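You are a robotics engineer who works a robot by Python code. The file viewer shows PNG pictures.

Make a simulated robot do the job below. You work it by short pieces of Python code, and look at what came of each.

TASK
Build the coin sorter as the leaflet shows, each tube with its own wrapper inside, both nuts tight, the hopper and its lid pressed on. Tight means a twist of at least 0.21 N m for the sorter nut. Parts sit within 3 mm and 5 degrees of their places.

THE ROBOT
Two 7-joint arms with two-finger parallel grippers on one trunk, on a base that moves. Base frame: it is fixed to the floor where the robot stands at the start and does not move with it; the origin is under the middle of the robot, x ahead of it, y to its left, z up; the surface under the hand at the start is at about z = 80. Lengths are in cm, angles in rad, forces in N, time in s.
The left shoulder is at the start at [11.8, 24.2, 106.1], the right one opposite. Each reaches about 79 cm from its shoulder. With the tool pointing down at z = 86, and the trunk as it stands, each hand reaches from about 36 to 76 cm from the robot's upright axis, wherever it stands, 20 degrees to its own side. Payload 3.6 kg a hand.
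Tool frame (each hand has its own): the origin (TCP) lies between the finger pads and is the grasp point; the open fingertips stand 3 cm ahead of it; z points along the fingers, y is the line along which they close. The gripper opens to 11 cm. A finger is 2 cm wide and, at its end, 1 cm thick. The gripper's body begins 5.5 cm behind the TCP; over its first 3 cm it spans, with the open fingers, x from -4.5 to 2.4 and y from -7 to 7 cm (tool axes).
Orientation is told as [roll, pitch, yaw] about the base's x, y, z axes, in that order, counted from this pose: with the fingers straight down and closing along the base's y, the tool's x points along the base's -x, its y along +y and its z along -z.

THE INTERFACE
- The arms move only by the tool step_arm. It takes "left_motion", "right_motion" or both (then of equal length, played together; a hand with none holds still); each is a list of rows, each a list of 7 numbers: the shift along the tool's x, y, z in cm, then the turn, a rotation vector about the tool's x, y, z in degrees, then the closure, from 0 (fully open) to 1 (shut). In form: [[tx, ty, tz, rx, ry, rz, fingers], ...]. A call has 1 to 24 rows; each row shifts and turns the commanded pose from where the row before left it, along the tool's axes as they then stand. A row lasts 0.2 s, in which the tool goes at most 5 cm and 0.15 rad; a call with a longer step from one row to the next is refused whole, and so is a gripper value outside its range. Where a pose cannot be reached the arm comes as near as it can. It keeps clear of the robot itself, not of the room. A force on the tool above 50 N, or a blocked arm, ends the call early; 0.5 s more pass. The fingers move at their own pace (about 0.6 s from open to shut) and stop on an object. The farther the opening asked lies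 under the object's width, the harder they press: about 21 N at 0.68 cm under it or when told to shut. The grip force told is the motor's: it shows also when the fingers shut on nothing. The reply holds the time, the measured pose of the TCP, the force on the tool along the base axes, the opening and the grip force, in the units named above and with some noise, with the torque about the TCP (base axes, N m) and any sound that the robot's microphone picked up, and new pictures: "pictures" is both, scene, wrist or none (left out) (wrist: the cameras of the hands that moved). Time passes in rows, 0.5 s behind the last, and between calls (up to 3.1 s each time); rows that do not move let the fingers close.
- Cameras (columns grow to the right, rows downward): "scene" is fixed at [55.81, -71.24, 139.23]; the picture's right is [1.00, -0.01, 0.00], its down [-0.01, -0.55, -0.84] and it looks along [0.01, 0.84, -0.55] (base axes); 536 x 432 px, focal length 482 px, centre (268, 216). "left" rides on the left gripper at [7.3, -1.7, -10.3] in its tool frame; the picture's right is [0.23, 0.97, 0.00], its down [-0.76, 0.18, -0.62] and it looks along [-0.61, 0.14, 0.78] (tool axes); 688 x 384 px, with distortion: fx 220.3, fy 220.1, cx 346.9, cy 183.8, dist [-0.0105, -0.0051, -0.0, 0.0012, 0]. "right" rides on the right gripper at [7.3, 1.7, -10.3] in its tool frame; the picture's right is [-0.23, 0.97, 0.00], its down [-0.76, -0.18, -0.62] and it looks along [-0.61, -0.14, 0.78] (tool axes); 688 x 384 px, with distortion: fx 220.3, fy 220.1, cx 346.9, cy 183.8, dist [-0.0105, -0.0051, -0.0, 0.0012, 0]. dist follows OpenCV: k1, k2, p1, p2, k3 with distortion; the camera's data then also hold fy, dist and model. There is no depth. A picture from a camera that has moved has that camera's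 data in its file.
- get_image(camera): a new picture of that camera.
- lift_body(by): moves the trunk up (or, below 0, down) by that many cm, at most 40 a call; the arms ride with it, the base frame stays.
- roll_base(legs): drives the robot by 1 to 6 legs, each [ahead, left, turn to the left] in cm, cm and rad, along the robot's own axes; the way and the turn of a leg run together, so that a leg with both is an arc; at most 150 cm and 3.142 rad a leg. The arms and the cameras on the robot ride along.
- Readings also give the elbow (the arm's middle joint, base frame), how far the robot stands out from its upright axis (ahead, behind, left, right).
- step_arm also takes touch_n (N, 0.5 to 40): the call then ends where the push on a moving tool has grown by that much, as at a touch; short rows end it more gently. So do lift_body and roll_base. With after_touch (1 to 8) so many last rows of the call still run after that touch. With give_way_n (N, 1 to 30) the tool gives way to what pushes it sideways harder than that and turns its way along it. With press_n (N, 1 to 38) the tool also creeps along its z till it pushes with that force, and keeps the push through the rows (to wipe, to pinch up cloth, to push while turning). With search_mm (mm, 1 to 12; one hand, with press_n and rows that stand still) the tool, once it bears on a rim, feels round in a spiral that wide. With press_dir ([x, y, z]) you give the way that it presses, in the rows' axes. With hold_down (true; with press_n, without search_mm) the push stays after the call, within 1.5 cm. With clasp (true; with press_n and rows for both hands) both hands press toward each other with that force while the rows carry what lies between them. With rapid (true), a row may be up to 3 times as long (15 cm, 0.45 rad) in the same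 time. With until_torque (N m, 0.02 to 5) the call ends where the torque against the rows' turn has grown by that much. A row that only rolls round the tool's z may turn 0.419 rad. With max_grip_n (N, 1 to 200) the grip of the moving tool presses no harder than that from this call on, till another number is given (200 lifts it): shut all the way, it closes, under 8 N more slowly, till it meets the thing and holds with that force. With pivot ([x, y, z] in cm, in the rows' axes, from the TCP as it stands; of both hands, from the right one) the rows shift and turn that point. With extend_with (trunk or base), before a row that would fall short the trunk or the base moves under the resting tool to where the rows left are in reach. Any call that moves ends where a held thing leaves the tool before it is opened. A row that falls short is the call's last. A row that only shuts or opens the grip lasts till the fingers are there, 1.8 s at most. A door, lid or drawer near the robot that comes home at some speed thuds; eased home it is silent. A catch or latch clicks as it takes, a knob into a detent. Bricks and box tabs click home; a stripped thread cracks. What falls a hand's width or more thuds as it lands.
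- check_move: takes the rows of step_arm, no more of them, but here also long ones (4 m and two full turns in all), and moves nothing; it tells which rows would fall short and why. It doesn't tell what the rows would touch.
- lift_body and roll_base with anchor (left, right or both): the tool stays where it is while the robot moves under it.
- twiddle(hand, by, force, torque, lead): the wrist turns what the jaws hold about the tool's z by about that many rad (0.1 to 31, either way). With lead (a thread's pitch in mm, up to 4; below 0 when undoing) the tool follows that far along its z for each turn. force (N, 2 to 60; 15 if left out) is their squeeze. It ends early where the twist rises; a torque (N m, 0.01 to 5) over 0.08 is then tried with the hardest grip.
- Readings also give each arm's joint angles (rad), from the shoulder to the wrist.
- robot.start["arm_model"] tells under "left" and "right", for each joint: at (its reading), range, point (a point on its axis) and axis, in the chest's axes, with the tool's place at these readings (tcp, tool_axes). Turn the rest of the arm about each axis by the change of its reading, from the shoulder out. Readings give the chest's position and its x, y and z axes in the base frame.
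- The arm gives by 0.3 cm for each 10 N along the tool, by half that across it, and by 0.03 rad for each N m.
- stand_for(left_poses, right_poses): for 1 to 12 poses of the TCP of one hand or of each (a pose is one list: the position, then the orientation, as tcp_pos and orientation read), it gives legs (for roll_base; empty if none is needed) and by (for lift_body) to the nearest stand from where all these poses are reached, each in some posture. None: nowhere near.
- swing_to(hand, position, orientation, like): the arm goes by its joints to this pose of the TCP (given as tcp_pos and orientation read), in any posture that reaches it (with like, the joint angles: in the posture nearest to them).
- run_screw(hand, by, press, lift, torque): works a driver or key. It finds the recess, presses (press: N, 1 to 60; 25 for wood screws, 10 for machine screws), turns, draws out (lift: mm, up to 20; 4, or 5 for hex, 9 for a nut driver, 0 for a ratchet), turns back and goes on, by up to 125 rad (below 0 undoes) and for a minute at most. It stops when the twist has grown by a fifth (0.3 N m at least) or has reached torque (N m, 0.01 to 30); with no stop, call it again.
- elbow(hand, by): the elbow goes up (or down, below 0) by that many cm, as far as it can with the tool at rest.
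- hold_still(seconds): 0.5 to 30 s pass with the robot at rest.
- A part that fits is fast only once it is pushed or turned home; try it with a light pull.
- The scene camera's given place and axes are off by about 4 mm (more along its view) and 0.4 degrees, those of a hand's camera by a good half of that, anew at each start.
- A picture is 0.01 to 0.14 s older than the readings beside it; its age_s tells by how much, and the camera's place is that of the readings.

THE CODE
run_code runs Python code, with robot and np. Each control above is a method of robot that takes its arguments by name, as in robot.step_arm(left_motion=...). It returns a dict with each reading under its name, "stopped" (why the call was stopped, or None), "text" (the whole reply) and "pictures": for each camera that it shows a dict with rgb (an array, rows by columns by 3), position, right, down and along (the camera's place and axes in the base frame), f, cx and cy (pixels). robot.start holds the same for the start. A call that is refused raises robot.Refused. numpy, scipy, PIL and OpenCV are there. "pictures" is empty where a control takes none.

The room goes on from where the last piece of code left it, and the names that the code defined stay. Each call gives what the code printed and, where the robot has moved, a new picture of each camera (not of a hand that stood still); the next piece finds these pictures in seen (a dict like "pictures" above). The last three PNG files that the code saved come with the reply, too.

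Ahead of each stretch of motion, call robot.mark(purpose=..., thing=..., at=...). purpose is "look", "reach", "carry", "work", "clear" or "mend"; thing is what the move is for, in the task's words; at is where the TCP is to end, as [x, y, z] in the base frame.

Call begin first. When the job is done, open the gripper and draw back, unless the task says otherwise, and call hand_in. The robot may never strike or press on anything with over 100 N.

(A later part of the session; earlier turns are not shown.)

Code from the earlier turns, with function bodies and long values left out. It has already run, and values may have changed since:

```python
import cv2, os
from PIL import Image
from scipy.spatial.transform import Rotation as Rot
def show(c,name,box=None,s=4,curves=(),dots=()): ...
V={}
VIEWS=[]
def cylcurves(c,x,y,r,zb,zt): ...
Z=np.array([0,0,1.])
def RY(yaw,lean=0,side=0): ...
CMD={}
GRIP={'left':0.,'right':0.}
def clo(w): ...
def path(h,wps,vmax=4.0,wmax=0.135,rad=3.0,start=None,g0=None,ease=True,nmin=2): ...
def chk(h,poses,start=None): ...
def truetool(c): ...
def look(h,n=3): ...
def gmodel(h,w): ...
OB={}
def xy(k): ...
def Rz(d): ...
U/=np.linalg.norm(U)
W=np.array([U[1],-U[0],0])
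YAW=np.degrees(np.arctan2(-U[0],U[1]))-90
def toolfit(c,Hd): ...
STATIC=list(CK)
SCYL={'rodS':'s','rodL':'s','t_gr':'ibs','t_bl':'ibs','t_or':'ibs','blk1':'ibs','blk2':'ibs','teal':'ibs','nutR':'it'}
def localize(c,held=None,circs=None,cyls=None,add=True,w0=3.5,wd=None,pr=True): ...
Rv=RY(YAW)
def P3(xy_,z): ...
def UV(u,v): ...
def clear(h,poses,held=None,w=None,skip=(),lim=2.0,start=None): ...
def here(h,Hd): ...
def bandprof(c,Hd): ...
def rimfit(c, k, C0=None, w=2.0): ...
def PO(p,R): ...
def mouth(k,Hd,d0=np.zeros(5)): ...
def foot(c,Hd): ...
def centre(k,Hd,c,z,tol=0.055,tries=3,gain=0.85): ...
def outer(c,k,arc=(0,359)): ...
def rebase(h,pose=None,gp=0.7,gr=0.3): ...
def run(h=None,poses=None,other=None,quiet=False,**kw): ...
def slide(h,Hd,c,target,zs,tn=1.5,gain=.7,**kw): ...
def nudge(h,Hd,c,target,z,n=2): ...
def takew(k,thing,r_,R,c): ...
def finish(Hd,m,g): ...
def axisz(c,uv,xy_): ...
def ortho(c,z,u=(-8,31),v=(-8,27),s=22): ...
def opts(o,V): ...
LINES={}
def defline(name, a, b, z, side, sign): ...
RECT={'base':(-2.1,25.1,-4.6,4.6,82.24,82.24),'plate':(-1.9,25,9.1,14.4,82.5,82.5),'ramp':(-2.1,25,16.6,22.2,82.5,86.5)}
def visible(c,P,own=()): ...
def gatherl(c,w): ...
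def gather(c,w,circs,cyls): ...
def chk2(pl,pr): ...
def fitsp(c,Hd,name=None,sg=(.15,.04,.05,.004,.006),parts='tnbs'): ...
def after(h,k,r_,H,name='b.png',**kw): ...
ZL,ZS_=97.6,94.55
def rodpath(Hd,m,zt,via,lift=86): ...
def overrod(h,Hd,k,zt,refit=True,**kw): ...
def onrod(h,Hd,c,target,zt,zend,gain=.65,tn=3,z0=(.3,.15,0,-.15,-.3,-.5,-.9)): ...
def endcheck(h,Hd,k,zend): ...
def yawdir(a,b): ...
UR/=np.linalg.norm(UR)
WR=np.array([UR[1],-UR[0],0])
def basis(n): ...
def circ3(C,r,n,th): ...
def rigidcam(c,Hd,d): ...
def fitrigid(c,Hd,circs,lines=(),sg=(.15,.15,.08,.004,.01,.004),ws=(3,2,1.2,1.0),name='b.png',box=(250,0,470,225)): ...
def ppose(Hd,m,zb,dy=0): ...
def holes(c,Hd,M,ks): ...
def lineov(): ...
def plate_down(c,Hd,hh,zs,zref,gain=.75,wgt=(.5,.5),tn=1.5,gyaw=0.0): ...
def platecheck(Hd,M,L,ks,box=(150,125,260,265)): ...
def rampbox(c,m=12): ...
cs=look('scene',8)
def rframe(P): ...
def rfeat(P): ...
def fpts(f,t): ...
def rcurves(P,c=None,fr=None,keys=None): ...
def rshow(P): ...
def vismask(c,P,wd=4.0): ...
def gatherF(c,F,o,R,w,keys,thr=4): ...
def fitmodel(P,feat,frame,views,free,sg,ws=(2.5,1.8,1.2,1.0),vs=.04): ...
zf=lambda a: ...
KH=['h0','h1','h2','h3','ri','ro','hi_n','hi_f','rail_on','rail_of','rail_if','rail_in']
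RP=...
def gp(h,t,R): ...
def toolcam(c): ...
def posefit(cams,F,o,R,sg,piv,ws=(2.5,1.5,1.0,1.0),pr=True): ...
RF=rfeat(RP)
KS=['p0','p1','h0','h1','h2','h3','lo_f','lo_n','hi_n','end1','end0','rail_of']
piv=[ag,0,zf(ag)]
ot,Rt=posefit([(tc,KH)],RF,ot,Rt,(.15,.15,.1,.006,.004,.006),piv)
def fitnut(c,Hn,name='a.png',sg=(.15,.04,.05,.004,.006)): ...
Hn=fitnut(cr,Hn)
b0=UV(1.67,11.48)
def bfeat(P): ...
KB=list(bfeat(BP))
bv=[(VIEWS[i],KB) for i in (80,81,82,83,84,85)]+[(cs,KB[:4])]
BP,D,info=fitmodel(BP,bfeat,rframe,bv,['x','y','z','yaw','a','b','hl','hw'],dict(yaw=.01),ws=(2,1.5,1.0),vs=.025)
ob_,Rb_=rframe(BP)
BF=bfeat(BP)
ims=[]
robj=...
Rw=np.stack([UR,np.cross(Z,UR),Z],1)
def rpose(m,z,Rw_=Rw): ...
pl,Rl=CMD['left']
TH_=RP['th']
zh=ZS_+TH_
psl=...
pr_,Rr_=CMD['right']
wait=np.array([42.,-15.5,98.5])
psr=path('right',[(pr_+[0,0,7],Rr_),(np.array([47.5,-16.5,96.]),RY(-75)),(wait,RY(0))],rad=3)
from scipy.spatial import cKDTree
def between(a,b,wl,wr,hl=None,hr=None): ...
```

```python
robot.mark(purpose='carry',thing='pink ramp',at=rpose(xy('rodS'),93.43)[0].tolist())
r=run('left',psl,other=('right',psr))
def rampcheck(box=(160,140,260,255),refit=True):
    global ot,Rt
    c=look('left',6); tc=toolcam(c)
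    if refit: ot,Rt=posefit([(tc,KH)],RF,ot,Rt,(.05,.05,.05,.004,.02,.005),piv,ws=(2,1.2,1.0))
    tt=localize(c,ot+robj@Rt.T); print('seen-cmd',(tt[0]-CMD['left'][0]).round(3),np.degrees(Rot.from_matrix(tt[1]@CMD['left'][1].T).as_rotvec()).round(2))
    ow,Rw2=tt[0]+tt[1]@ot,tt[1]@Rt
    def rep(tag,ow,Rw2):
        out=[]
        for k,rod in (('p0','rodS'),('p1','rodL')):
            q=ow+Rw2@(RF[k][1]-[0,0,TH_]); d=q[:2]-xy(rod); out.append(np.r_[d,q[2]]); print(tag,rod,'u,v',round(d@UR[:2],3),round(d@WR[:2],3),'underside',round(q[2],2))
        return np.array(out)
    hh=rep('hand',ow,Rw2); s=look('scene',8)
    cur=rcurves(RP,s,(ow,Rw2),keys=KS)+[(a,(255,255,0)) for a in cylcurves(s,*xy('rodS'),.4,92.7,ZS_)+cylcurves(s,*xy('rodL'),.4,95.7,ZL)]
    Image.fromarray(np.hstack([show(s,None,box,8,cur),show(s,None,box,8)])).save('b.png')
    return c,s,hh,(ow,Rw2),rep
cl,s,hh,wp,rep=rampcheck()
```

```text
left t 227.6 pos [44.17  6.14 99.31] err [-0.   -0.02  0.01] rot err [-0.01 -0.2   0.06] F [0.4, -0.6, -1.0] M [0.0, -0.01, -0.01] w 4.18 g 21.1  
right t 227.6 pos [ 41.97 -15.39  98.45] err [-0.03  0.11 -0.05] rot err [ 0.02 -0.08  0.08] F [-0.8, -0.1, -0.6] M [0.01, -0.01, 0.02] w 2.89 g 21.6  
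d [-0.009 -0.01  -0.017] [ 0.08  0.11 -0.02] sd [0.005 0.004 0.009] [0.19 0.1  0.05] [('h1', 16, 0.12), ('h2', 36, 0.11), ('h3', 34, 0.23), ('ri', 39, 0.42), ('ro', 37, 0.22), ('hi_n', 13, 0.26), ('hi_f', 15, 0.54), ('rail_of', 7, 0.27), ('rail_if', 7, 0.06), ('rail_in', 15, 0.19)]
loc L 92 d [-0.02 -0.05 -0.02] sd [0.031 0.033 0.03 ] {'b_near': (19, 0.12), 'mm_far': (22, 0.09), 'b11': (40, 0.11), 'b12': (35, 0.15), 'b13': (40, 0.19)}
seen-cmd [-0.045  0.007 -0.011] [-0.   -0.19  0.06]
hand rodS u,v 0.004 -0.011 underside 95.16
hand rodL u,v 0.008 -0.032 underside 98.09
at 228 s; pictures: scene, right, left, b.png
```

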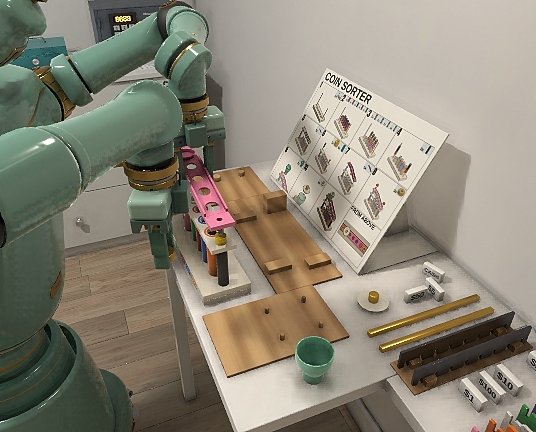

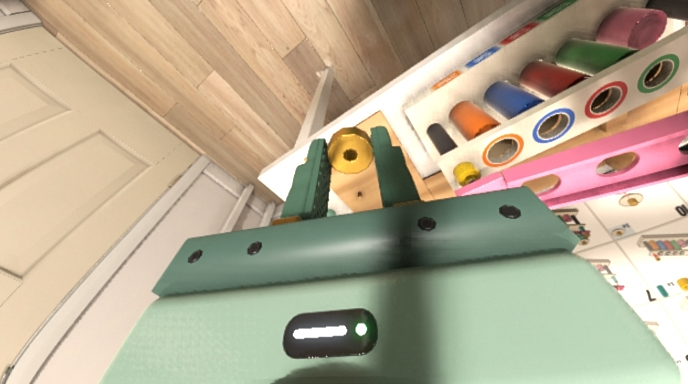

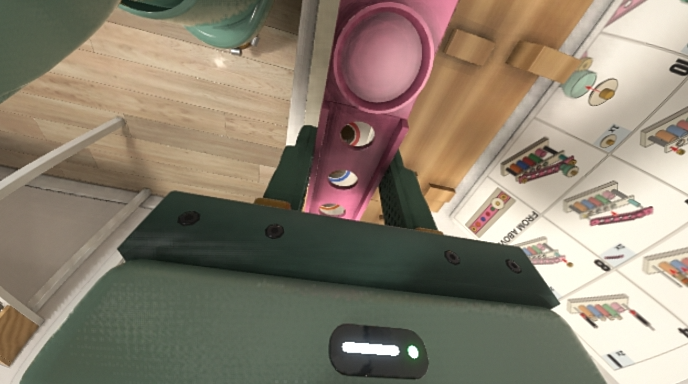

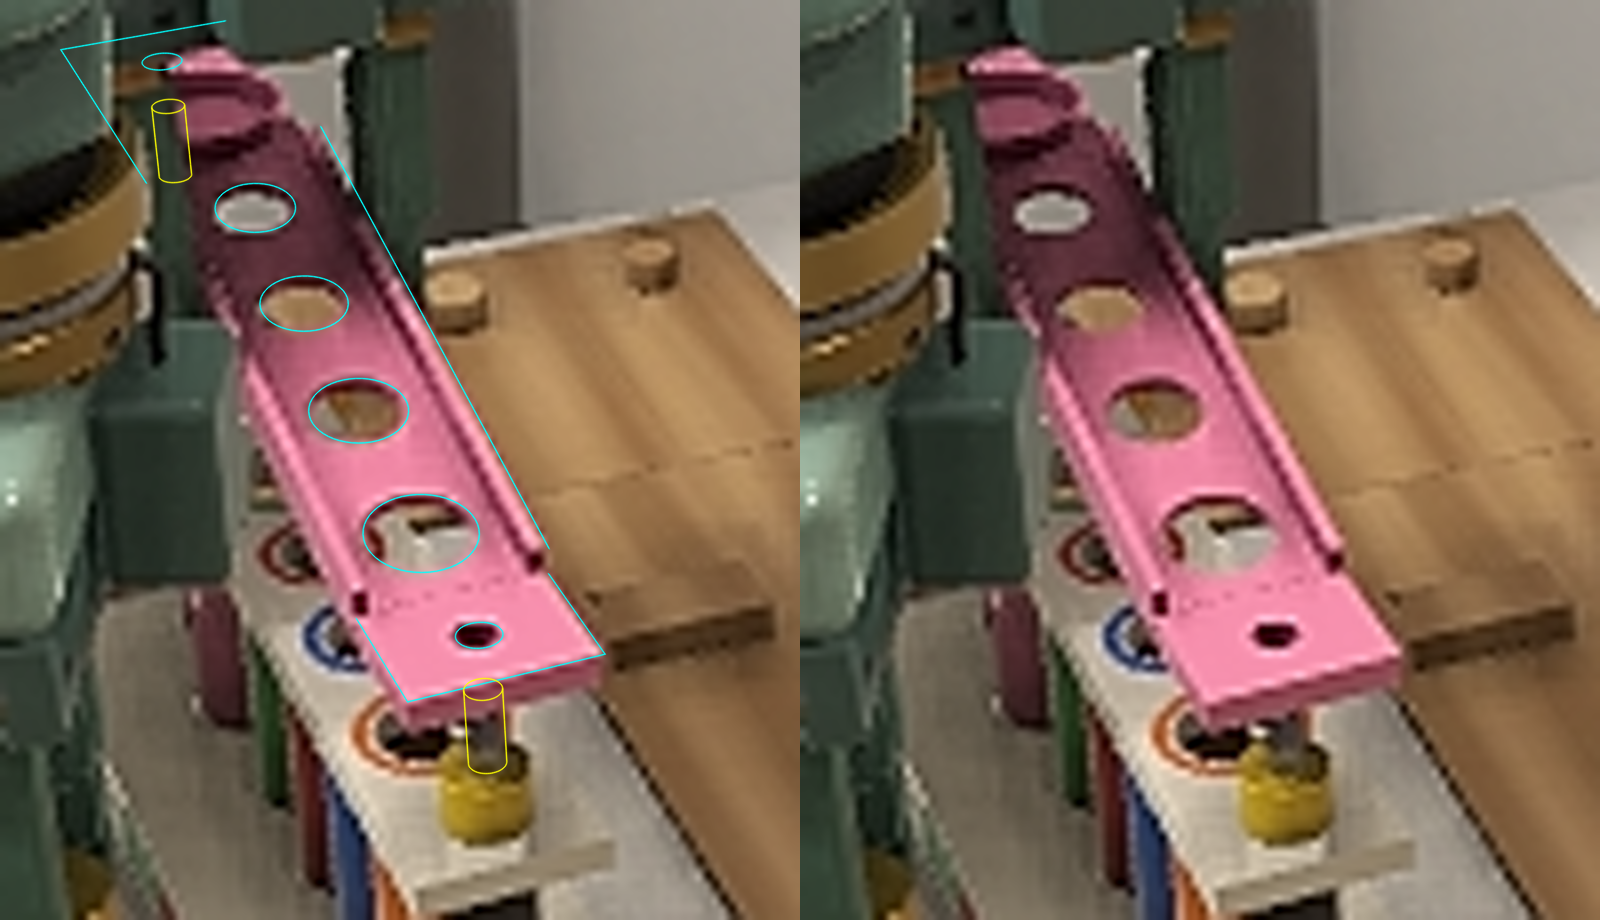

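```python
o2,R2=posefit([(s,['p0','h0','h1','h2','h3','lo_f','lo_n','end0'])],RF,*wp,(.1,.15,.03,.001,.002,.006),piv); _=rep('scene',o2,R2)
cr=look('right',6); tt=localize(cr,Hn.pts)
cur=rcurves(RP,cr,wp,keys=['h0','h1','h2','rail_on','lo_n','lo_bn','end0','rail_of'])+[(a,(255,255,0)) for a in cylcurves(cr,*xy('rodS'),.4,92.7,ZS_)+cylcurves(cr,*xy('rodS'),.98,91.3,92.7)+cylcurves(cr,*xy('rodS'),.96,82.24,90.5)]
Image.fromarray(np.vstack([show(cr,None,(420,110,688,215),6,cur),show(cr,None,(420,110,688,215),6)])).save('a.png')
```

```text
d [ 0.006  0.1   -0.001] [-0.    0.    0.18] sd [0.048 0.026 0.026] [0.06 0.09 0.12] [('p0', 40, 0.1), ('h0', 38, 0.14), ('h1', 39, 0.11), ('h2', 24, 0.22), ('h3', 27, 0.13), ('lo_f', 30, 0.05), ('lo_n', 22, 0.05), ('end0', 30, 0.13)]
scene rodS u,v 0.01 -0.07 underside 95.16
scene rodL u,v 0.014 -0.164 underside 98.09
loc R 94 d [-0.09  0.08 -0.01] sd [0.042 0.04  0.04 ] {'rm_near': (12, 0.1), 'rm_end': (8, 0.1), 'b12': (20, 0.19), 'b13': (8, 0.05)}
at 228 s; pictures: a.png
```

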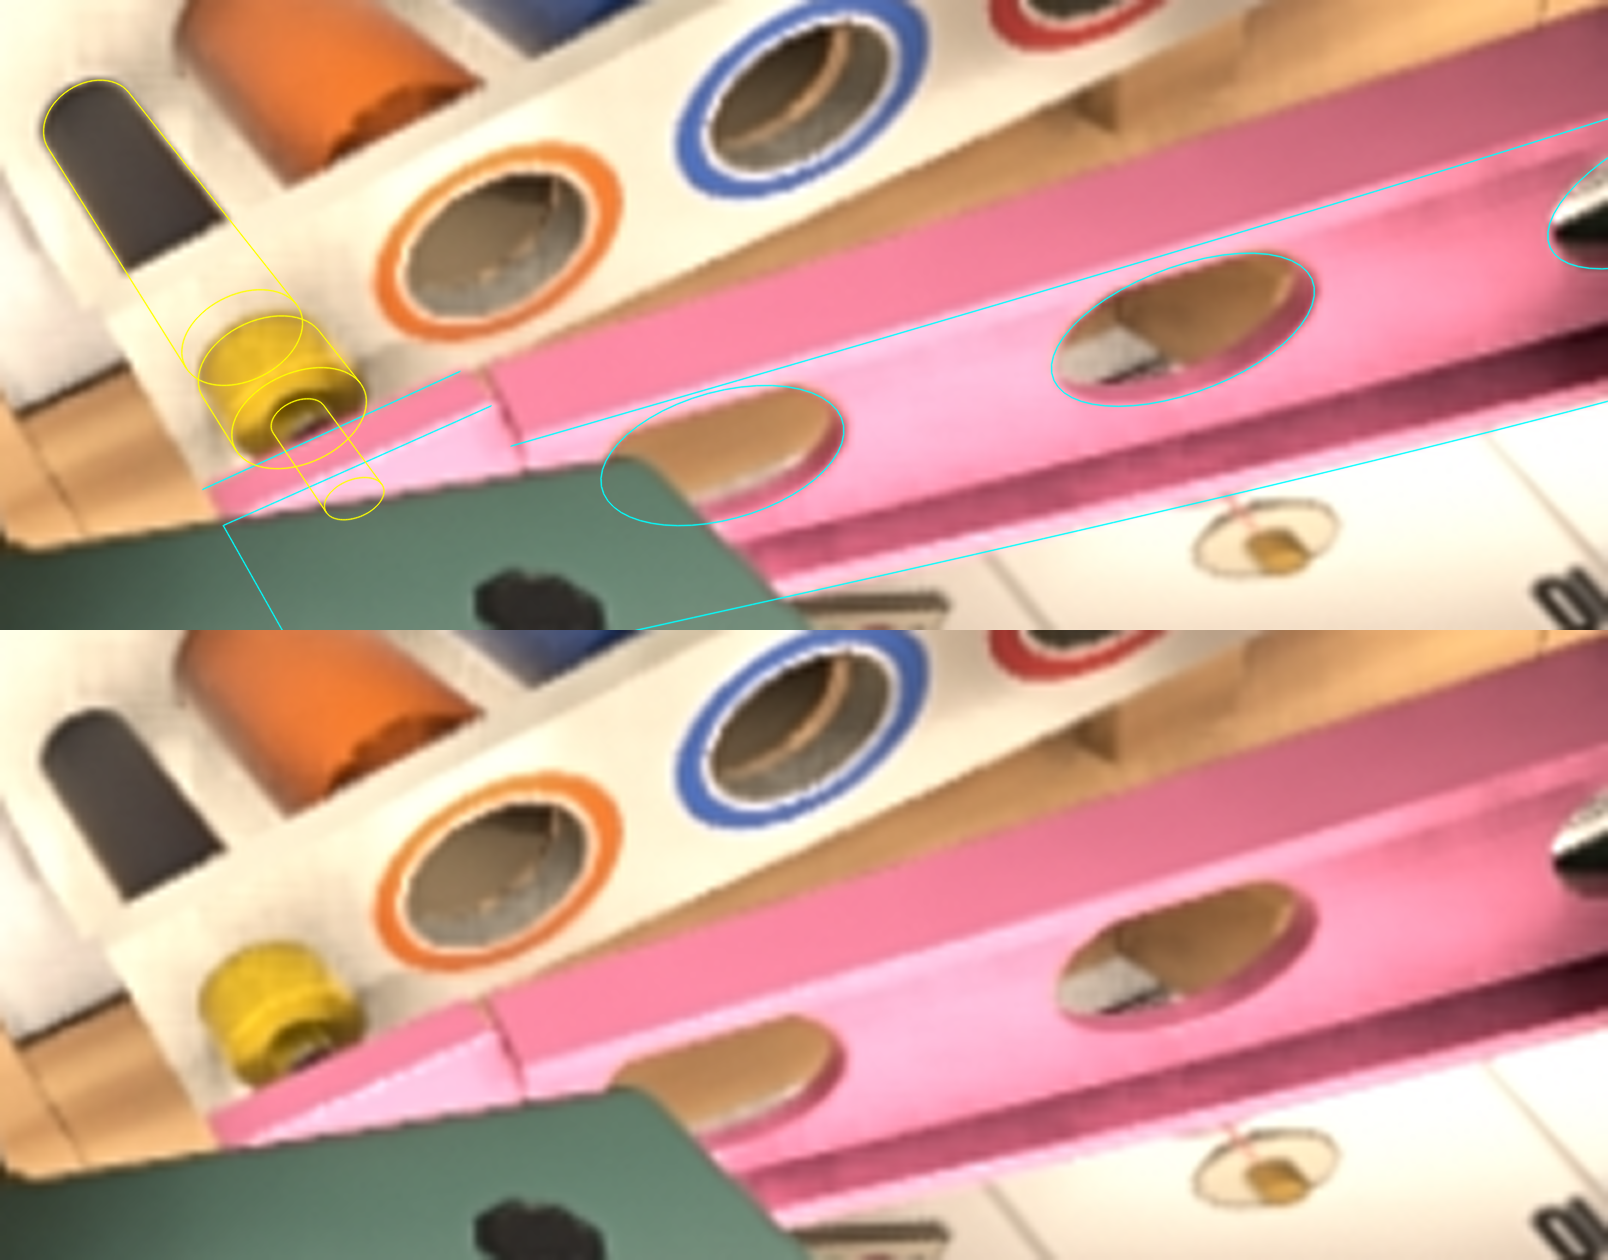

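```python
def ramp_down(c,d,zs,zref,tn=2.5,gain=.7,dyaw=0):
    p,R=CMD['left']; s_=truetool(c)[0]-p; p=p+s_*[gain,gain,1]; CMD['left']=(p,R)
    return run('left',[(p+[*(np.array(d)[:2]*gain*min(1,(i+1)/2)),z-zref],Rz(dyaw*min(1,(i+1)/2))@R,GRIP['left']) for i,z in enumerate(zs)],touch_n=tn)
r=ramp_down(cl,.04*WR-.005*UR,[94.9,94.72,94.57,94.42,94.27,94.05,93.7,93.35,93.15,92.95,92.8,92.65,92.5,92.35],95.12)
cl,s,hh,wp,rep=rampcheck(box=(160,150,260,265))
```

```text
left t 230.7 pos [44.12  6.13 96.87] err [-0.05 -0.04  0.  ] rot err [ 0.04 -0.22  0.07] F [0.8, 0.2, 0.2] M [-0.01, 0.01, -0.01] w 4.18 g 21.1 STOP stopped in row 13 (left hand): the force on the tool changed by as much as was asked; the commanded pose now lies on the row's line, as far along as the tool got
d [ 0.001 -0.001  0.012] [-0.02 -0.02 -0.02] sd [0.005 0.004 0.009] [0.19 0.09 0.05] [('h1', 15, 0.11), ('h2', 36, 0.22), ('h3', 32, 0.27), ('ri', 37, 0.26), ('ro', 37, 0.27), ('hi_n', 13, 0.19), ('hi_f', 13, 0.59), ('rail_of', 7, 0.22), ('rail_if', 7, 0.05), ('rail_in', 15, 0.22)]
loc L 95 d [0.01 0.02 0.04] sd [0.027 0.031 0.027] {'b_near': (16, 0.16), 'mm_far': (22, 0.15), 'b10': (40, 0.1), 'b11': (40, 0.13), 'b12': (39, 0.12), 'b13': (40, 0.22)}
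seen-cmd [-0.02  -0.071 -0.02 ] [ 0.04 -0.21  0.05]
hand rodS u,v -0.06 -0.019 underside 92.72
hand rodL u,v -0.058 -0.032 underside 95.67
at 231 s; pictures: scene, left, b.png
```

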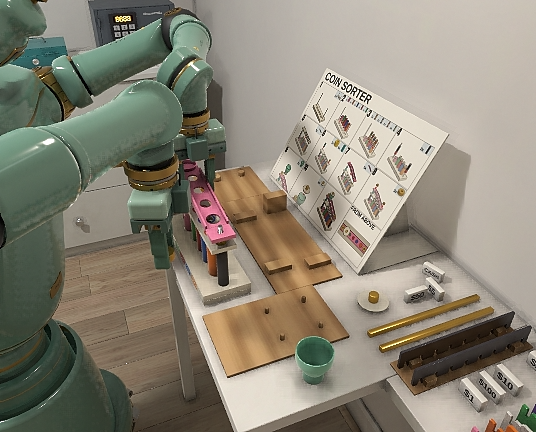

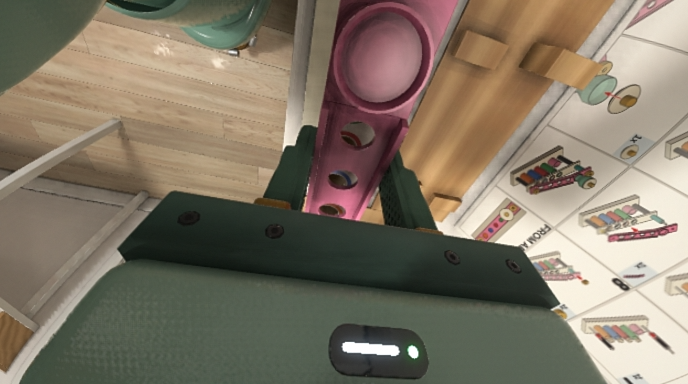

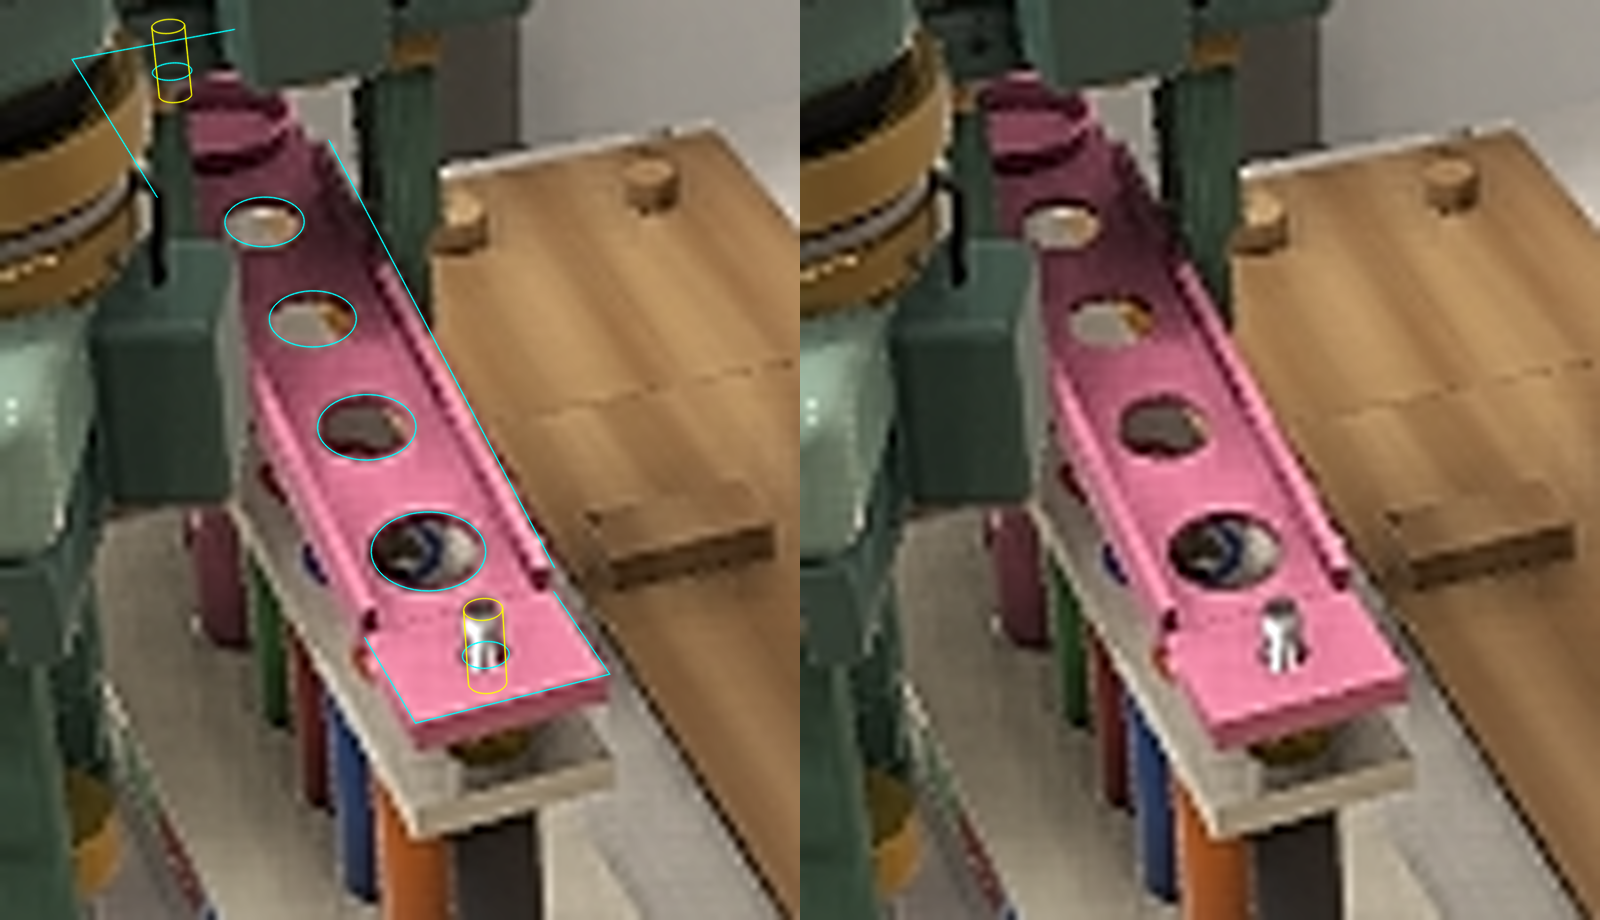

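```python
RAMPW=wp
V['zrS']=float(wp[0][2]); V['zrL']=V['zrS']+2.98
for i,a in enumerate(np.linspace(.4,22.6,14)): OB['rp%d'%i]=(*(xy('rodS')+a*UR[:2]),2.15,93.44+np.clip(zf(a+2),0,3)+(.73 if a<21 else 0))
RECT['ramp']=(-1.8,24.8,-2.2,2.2,93.4,97.1)
Hn.H=1.2
def npose(Hn,m,zb,yaw):  # zb: underside of the collar
    R=RY(yaw); return np.array([m[0],m[1],zb+1.5])-R@(Hn.top+[0,0,0]),R
p,R=CMD['left']; g=clo(5.8)
ps0=[(p,R,g)]+[(p+[0,0,z],R,g) for z in (.7,2.2,4.0)]
hovL=P3(xy('nutL'),87.8)
psl=path('left',[(P3(UV(19,3.5),103.0),Rv,g),(P3(UV(32,6.3),100.5),Rv,clo(4.6)),(P3(xy('nutL'),94),Rv,clo(4.6)),(hovL,Rv,clo(4.6))],rad=3.5,start=ps0[-1][:2],g0=g)
clear('left',ps0[1:]+psl+[(P3(xy('nutL'),83.8),Rv,clo(4.6))],w=5.2,skip=['nutL'])
psr=path('right',[npose(Hn,xy('rodS')+[-2.5,-3],ZS_+2.2,0),npose(Hn,xy('rodS'),ZS_+2.0,0),npose(Hn,xy('rodS'),ZS_+1.2,0)],rad=2,vmax=2.5)+[(*npose(Hn,xy('rodS'),ZS_+z,0),1.0) for z in (.85,.65,.55)]
psr=[(*CMD['right'],1.0)]*2+psr
clear('right',psr,Hn.pts,w=2.9); between(psl,psr,5.5,2.9,None,Hn.pts); chk2(ps0+psl,[(*CMD['right'],1.0)]*4+psr)
# later: left hand with the nut over the long rod
for yw in (YAW,-20):
    q=[(P3(UV(33,5),100),RY(yw),1.),(P3(xy('rodL'),103.2),RY(yw),1.),(P3(xy('rodL'),100),RY(yw),1.)]+[(P3(xy('rodL'),100),RY(yw-a),1.) for a in (50,100,150,180)]
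    chk('left',q)
```

```text
clearance {'rp5/fing': 1.93, 'rp6/fing': 0.82, 'rp7/fing': 0.44, 'rp8/fing': 0.43, 'rp9/fing': 0.91, 'zmin/fing': 80.8, 'rp10/fing': 1.34, 'rp11/fing': 1.74, 'rodL/fing': 1.57, 'rp12/fing': 1.88}
clearance {'zmin/fing': 95.38, 'rp2/fing': 0.38, 'rp3/fing': 0.71, 'rp2/held': 0.46, 'rp1/fing': 0.72, 'rp1/held': 0.73, 'rodS/held': 0.85, 'rp0/fing': 1.06, 'rodS/fing': 1.33, 'rp0/held': 1.07, 'rp3/held': 1.95}
between hands [11.0, 13.8, 16.6, 18.5, 20.0, 21.3, 22.0, 22.6, 23.5, 23.6, 23.6, 23.6]
every row is in reach
every row is in reach
every row is in reach
at 231 s; pictures: scene
```

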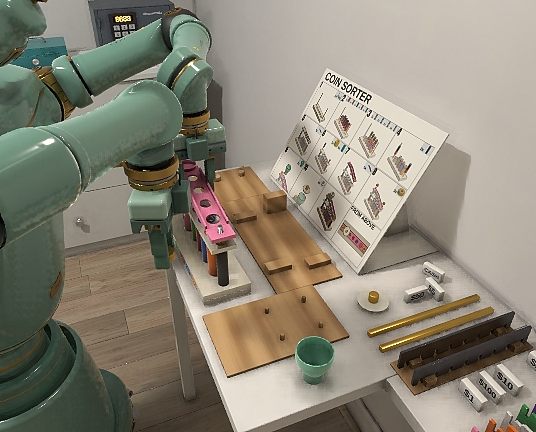

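```python
robot.mark(purpose='clear',thing='pink ramp',at=ps0[-1][0].tolist())
run('left',ps0,quiet=True)
robot.mark(purpose='carry',thing='nut for the short rod',at=npose(Hn,xy('rodS'),ZS_-.1,0)[0].tolist())
r=run('left',psl,other=('right',psr))
def nutcheck(h,Hn,k,zt,refit=True,box=None):
    c=look(h,5); tt=localize(c,Hn.pts)
    if refit: Hn=fitnut(c,Hn,None,sg=(.05,.03,.05,.004,.01))
    top,up=toolfit(c,Hn); b=top-1.5*up; d=b[:2]-xy(k); print('collar-tip',(b-[*xy(k),zt]).round(3),'u,v',round(d@U[:2],3),round(d@W[:2],3),'tilt',np.degrees(up[:2]).round(2),'seen-cmd',(tt[0]-CMD[h][0]).round(2))
    s=look('scene',8); u=s.proj(P3(xy(k),zt)); bx=(u[0]-22,u[1]-28,u[0]+22,u[1]+22)
    cur=cylcurves(s,top[0],top[1],1.46,top[2]-1.2,top[2])+[(a,(255,255,0)) for a in cylcurves(s,*xy(k),.4,zt-1.1,zt)]
    a=np.hstack([show(s,None,bx,14,cur),show(s,None,bx,14)]); Image.fromarray(a).save('b.png')
    cur=cylcurves(c,top[0],top[1],1.46,top[2]-1.2,top[2])+[(a,(255,255,0)) for a in cylcurves(c,*xy(k),.4,zt-1.1,zt)]+rcurves(RP,c,RAMPW,keys=['h0','lo_n','lo_f','end0','end1','hi_n','hi_f','ro','rail_on','rail_of'])
    show(c,'a.png',(270,60,470,215),7,cur); return c,Hn,b
cr,Hn,b=nutcheck('right',Hn,'rodS',ZS_)
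```

```text
left t 235.0 pos [40.77 29.52 87.7 ] err [-0.08 -0.1  -0.1 ] rot err [ 0.02 -0.18  0.02] F [-0.2, -0.1, 0.2] M [0.01, -0.01, 0.01] w 4.63 g 0.1  
right t 235.0 pos [49.37 -5.76 98.39] err [-0.02  0.05  0.  ] rot err [-0.02 -0.07 -0.05] F [-0.1, -0.5, -0.5] M [0.02, 0.04, 0.0] w 2.89 g 21.2  
loc R 97 d [-0.    0.03 -0.01] sd [0.031 0.03  0.029] {'b_end0': (13, 0.07), 'mm_far': (21, 0.11), 'rm_near': (16, 0.08), 'rm_far': (28, 0.11), 'rm_end': (22, 0.12), 'b01': (4, 0.2), 'b11': (4, 0.06), 'b12': (30, 0.07), 'b13': (7, 0.09)}
held top [-0.013 -0.019  1.8  ] bottom [-0.024 -0.024  3.   ] tilt [ 0.12 -0.35] r 1.44 0.423 [40, 16, 16, 15, 13, 13]
collar-tip [0.032 0.036 0.564] u,v 0.021 0.044 tilt [-0.6   0.31] seen-cmd [-0.    0.04  0.03]
at 235 s; pictures: scene, right, left, b.png, a.png
```

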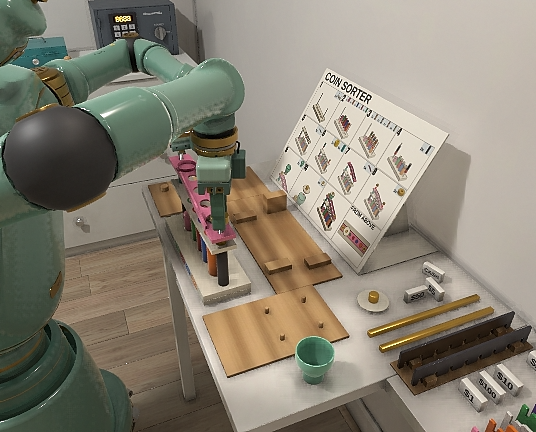

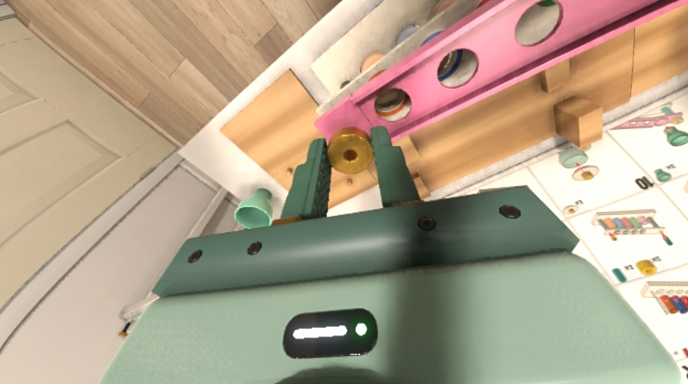

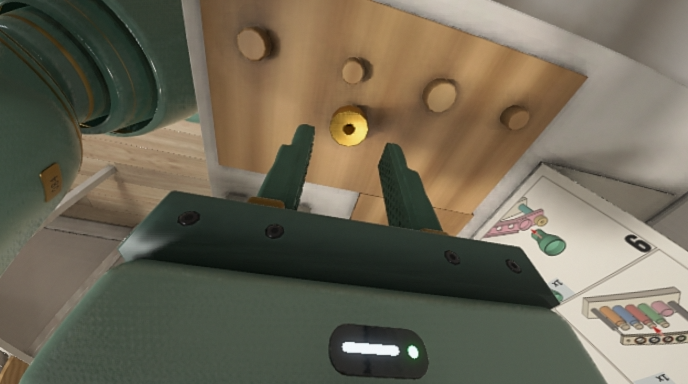

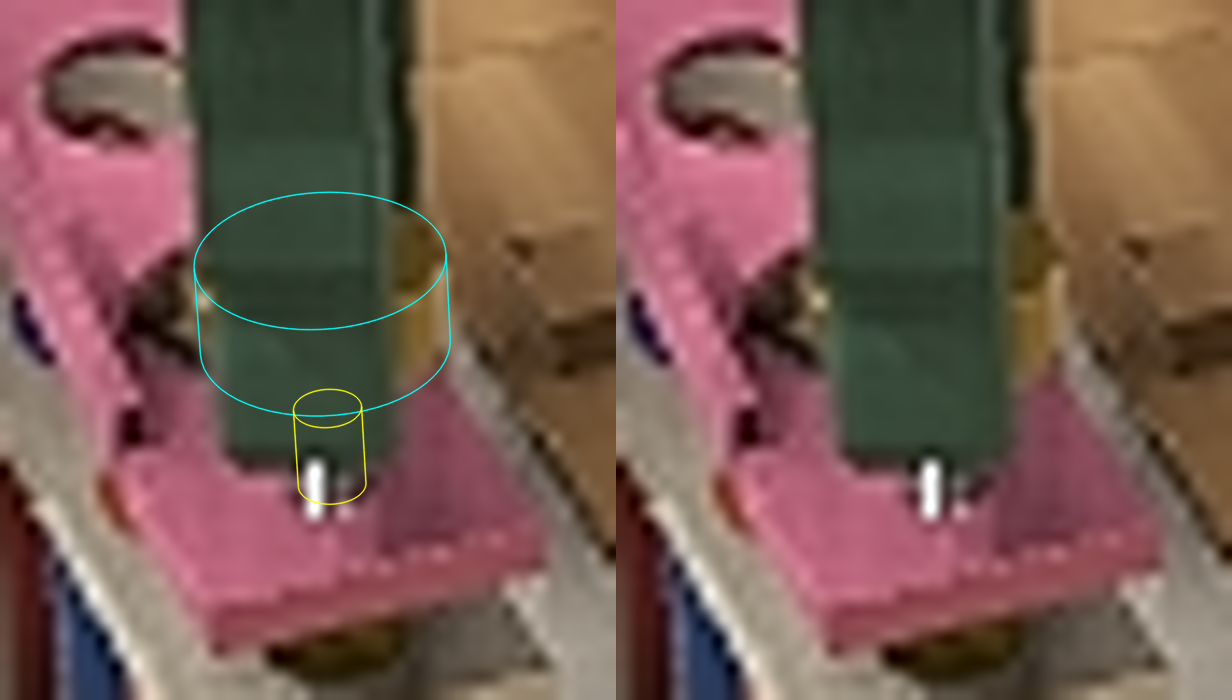

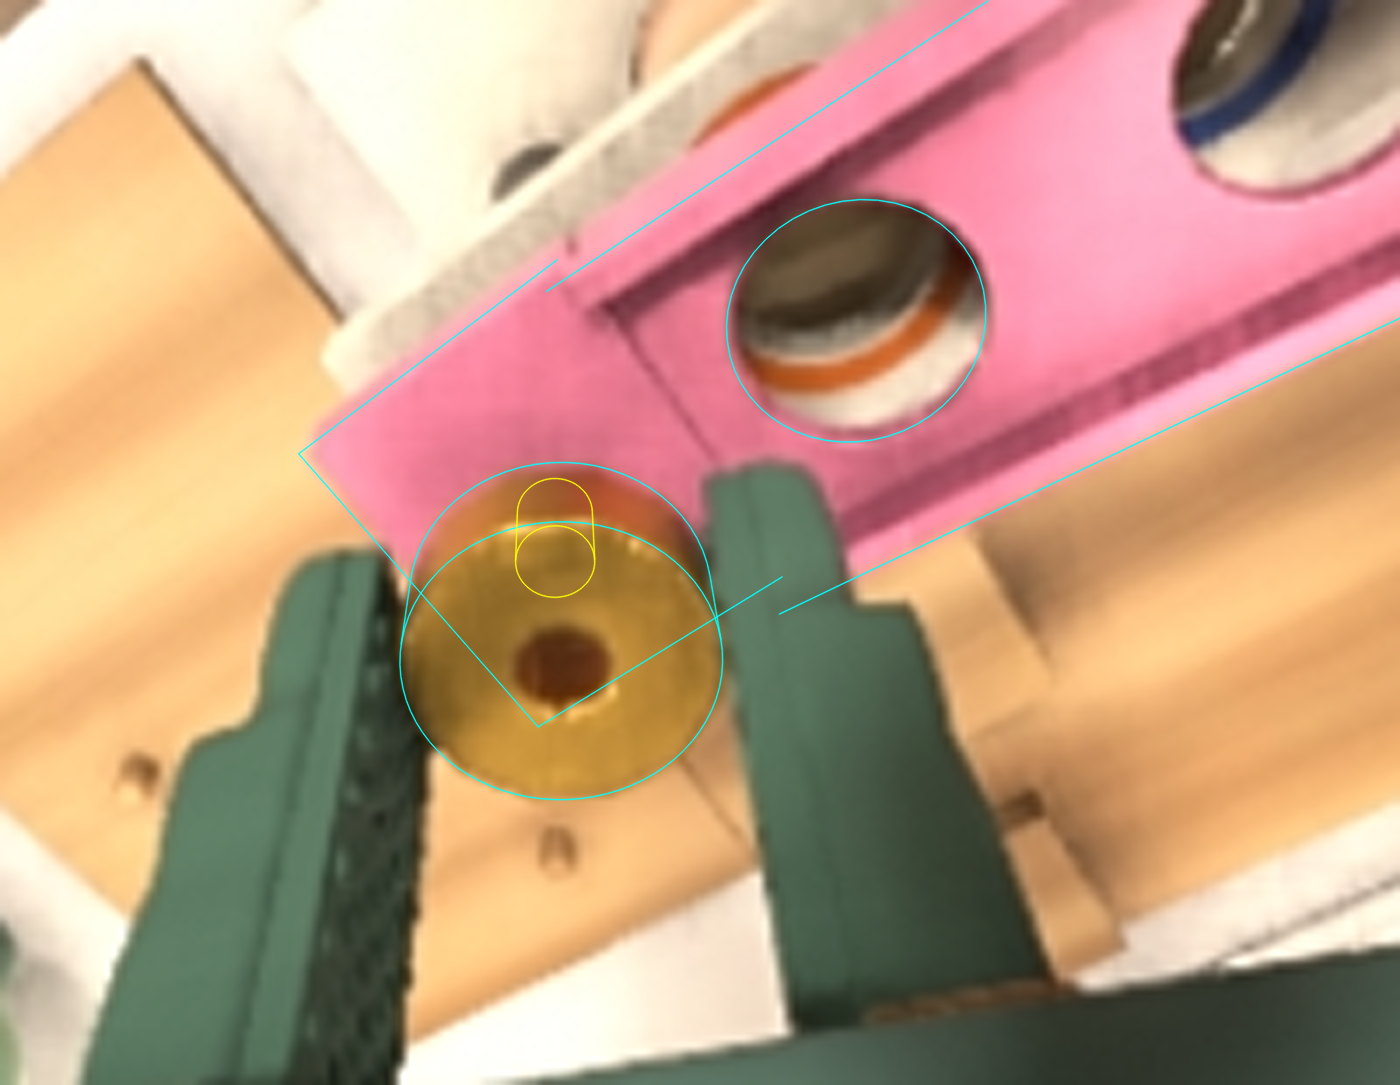

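```python
def nut_down(h,c,b,k,zt,zs=(.3,.15,0.03,-.08,-.18,-.28,-.38,-.48),tn=2,gain=.7):
    p,R=CMD[h]; d=(xy(k)-b[:2])*gain; s_=truetool(c)[0]-p; p=p+s_*[gain,gain,1]; CMD[h]=(p,R)
    return run(h,[(p+[*(d*min(1,(i+1)/2)),zt+z-b[2]],R,GRIP[h]) for i,z in enumerate(zs)],touch_n=tn)
r=nut_down('right',cr,b,'rodS',ZS_)
print(r['text'])
cr,Hn,b=nutcheck('right',Hn,'rodS',ZS_)
```

```text
right t 237.0 pos [49.42 -5.82 97.34] err [ 0.06 -0.01 -0.03] rot err [-0.06 -0.01 -0.01] F [0.3, 0.6, -0.3] M [0.03, -0.01, 0.03] w 2.89 g 20.9  
clock: 237.0
left_tcp_pos: [40.8, 29.55, 87.66]
left_orientation: [0.003, -0.001, -1.167]
left_wrist_force: [-1.1, -0.1, -0.5]
left_moment: [0.02, -0.02, -0.02]
left_gripper_width: 4.63
left_grip_force: 0.1
left_joint angles: [1.99, 1.265, -1.703, 2.32, 2.196, -1.871, 0.48]
left_elbow: [24.2, 53.17, 107.34]
right_tcp_pos: [49.49, -5.78, 97.3]
right_orientation: [0.0, -0.001, 0.0]
right_wrist_force: [0.3, 0.6, -0.3]
right_moment: [0.03, -0.01, 0.03]
right_gripper_width: 2.89
right_grip_force: 20.9
right_joint angles: [2.349, 0.36, -1.857, 1.749, -1.637, 1.684, -2.367]
right_elbow: [38.91, -32.4, 119.98]
right joints allow a turn about the tool's z of: [5.411, -0.524]
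trunk travel left (down, up): [-18.0, 58.3]
robot x, y, heading: [-0.06, 0.18, -0.001]
stands out: [55.3, 27.0, 59.6, 38.9]
chest position: [9.97, -0.05, 106.7]
chest axes: [[0.9613, 0.0, -0.2754], [0.0, 1.0, -0.0001], [0.2754, 0.0001, 0.9613]]
loc R 99 d [ 0.01  0.01 -0.03] sd [0.034 0.029 0.053] {'b_end0': (13, 0.07), 'mm_far': (22, 0.15), 'rm_near': (16, 0.06), 'rm_far': (24, 0.11), 'rm_end': (21, 0.05), 'b12': (19, 0.03)}
held top [-0.019 -0.019  1.818] bottom [-0.039 -0.026  3.018] tilt [ 0.09 -0.41] r 1.443 0.423 [40, 16, 15, 15, 13, 16]
collar-tip [ 0.079 -0.004 -0.499] u,v -0.035 0.071 tilt [-0.94  0.42] seen-cmd [ 0.06  0.   -0.  ]
at 237 s; pictures: scene, right, b.png, a.png
```

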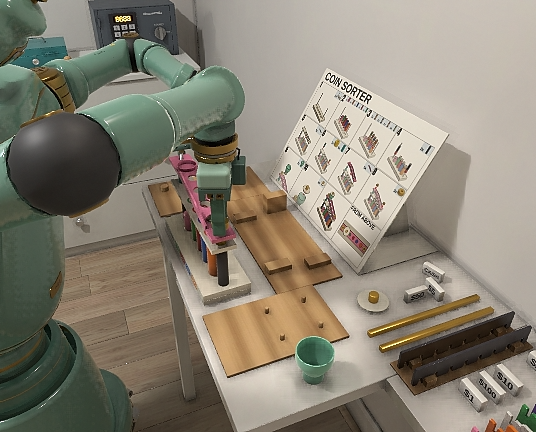

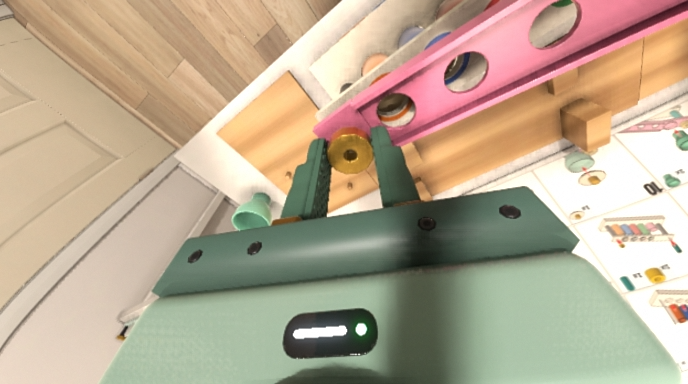

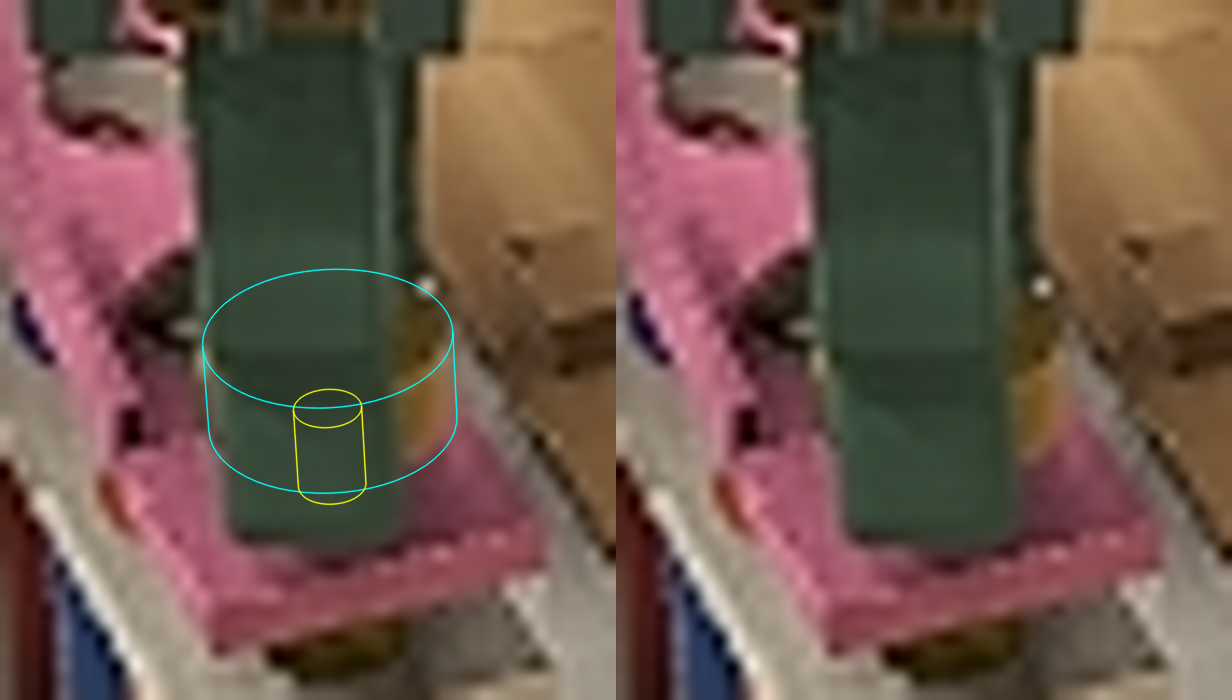

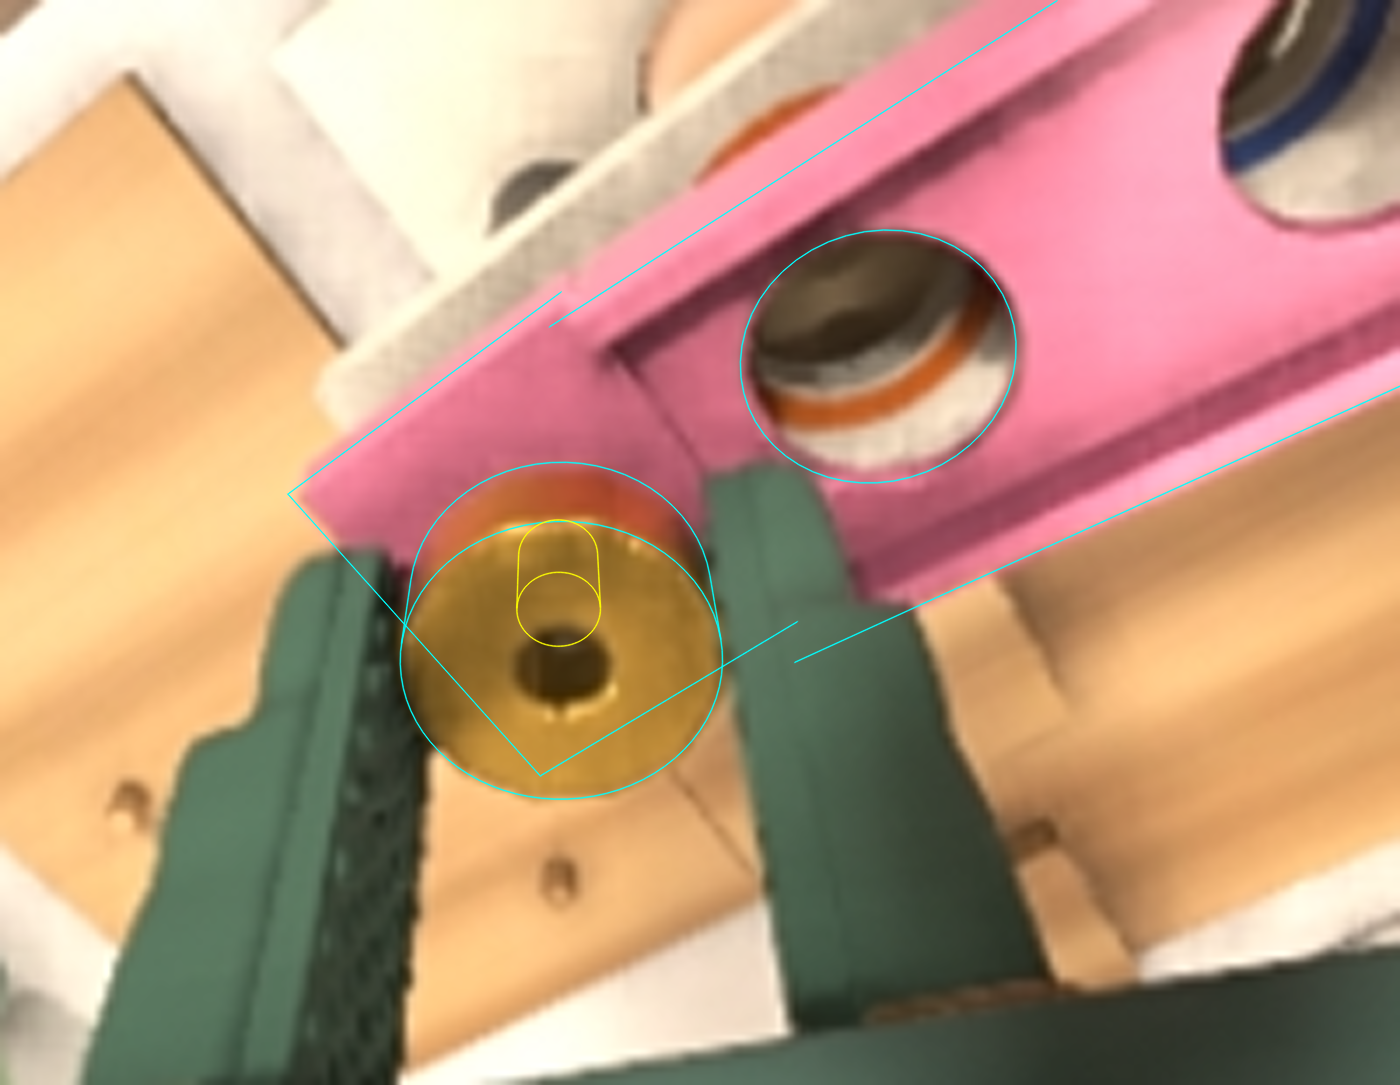

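```python
p,R=CMD['right']; s_=truetool(cr)[0]-p; p=p+s_*[.7,.7,1]; CMD['right']=(p,R); d=np.array([-.045,0,0])
ps=[(p+d*min(1,(i+1)/2)+[0,0,-z],RY(a),1.0) for i,(z,a) in enumerate(zip((0,.04,.12,.2,.28,.36,.44,.52,.6,.68),(6,12,12,12,12,12,12,12,12,12)))]
r=run('right',ps,touch_n=1.8)
print([l for l in r['text'].split('\n') if 'sound' in l or 'heard' in l])
cr,Hn,b=nutcheck('right',Hn,'rodS',ZS_)
```

```text
right t 238.1 pos [49.4  -5.82 97.23] err [ 0.02 -0.01 -0.14] rot err [-0.12 -0.04  0.1 ] F [1.6, -0.1, -1.0] M [-0.06, -0.03, 0.01] w 2.84 g 21.1 STOP stopped in row 3 (right hand): the force on the tool changed by as much as was asked; the commanded pose now lies on the row's line, as far along as the tool got
[]
loc R 101 d [ 0.01 -0.01  0.  ] sd [0.033 0.034 0.055] {'b_end0': (14, 0.06), 'mm_end': (13, 0.08), 'mm_far': (18, 0.13), 'rm_near': (17, 0.06), 'rm_far': (5, 0.05), 'rm_end': (24, 0.1)}
held top [ 0.012 -0.015  1.842] bottom [-0.016 -0.024  3.041] tilt [ 0.06 -0.37] r 1.448 0.421 [40, 16, 14, 14, 14, 13]
collar-tip [ 0.046 -0.006 -0.668] u,v -0.023 0.04 tilt [-1.36  0.4 ] seen-cmd [ 0.02 -0.   -0.15]
at 238 s; pictures: scene, right, b.png, a.png
```

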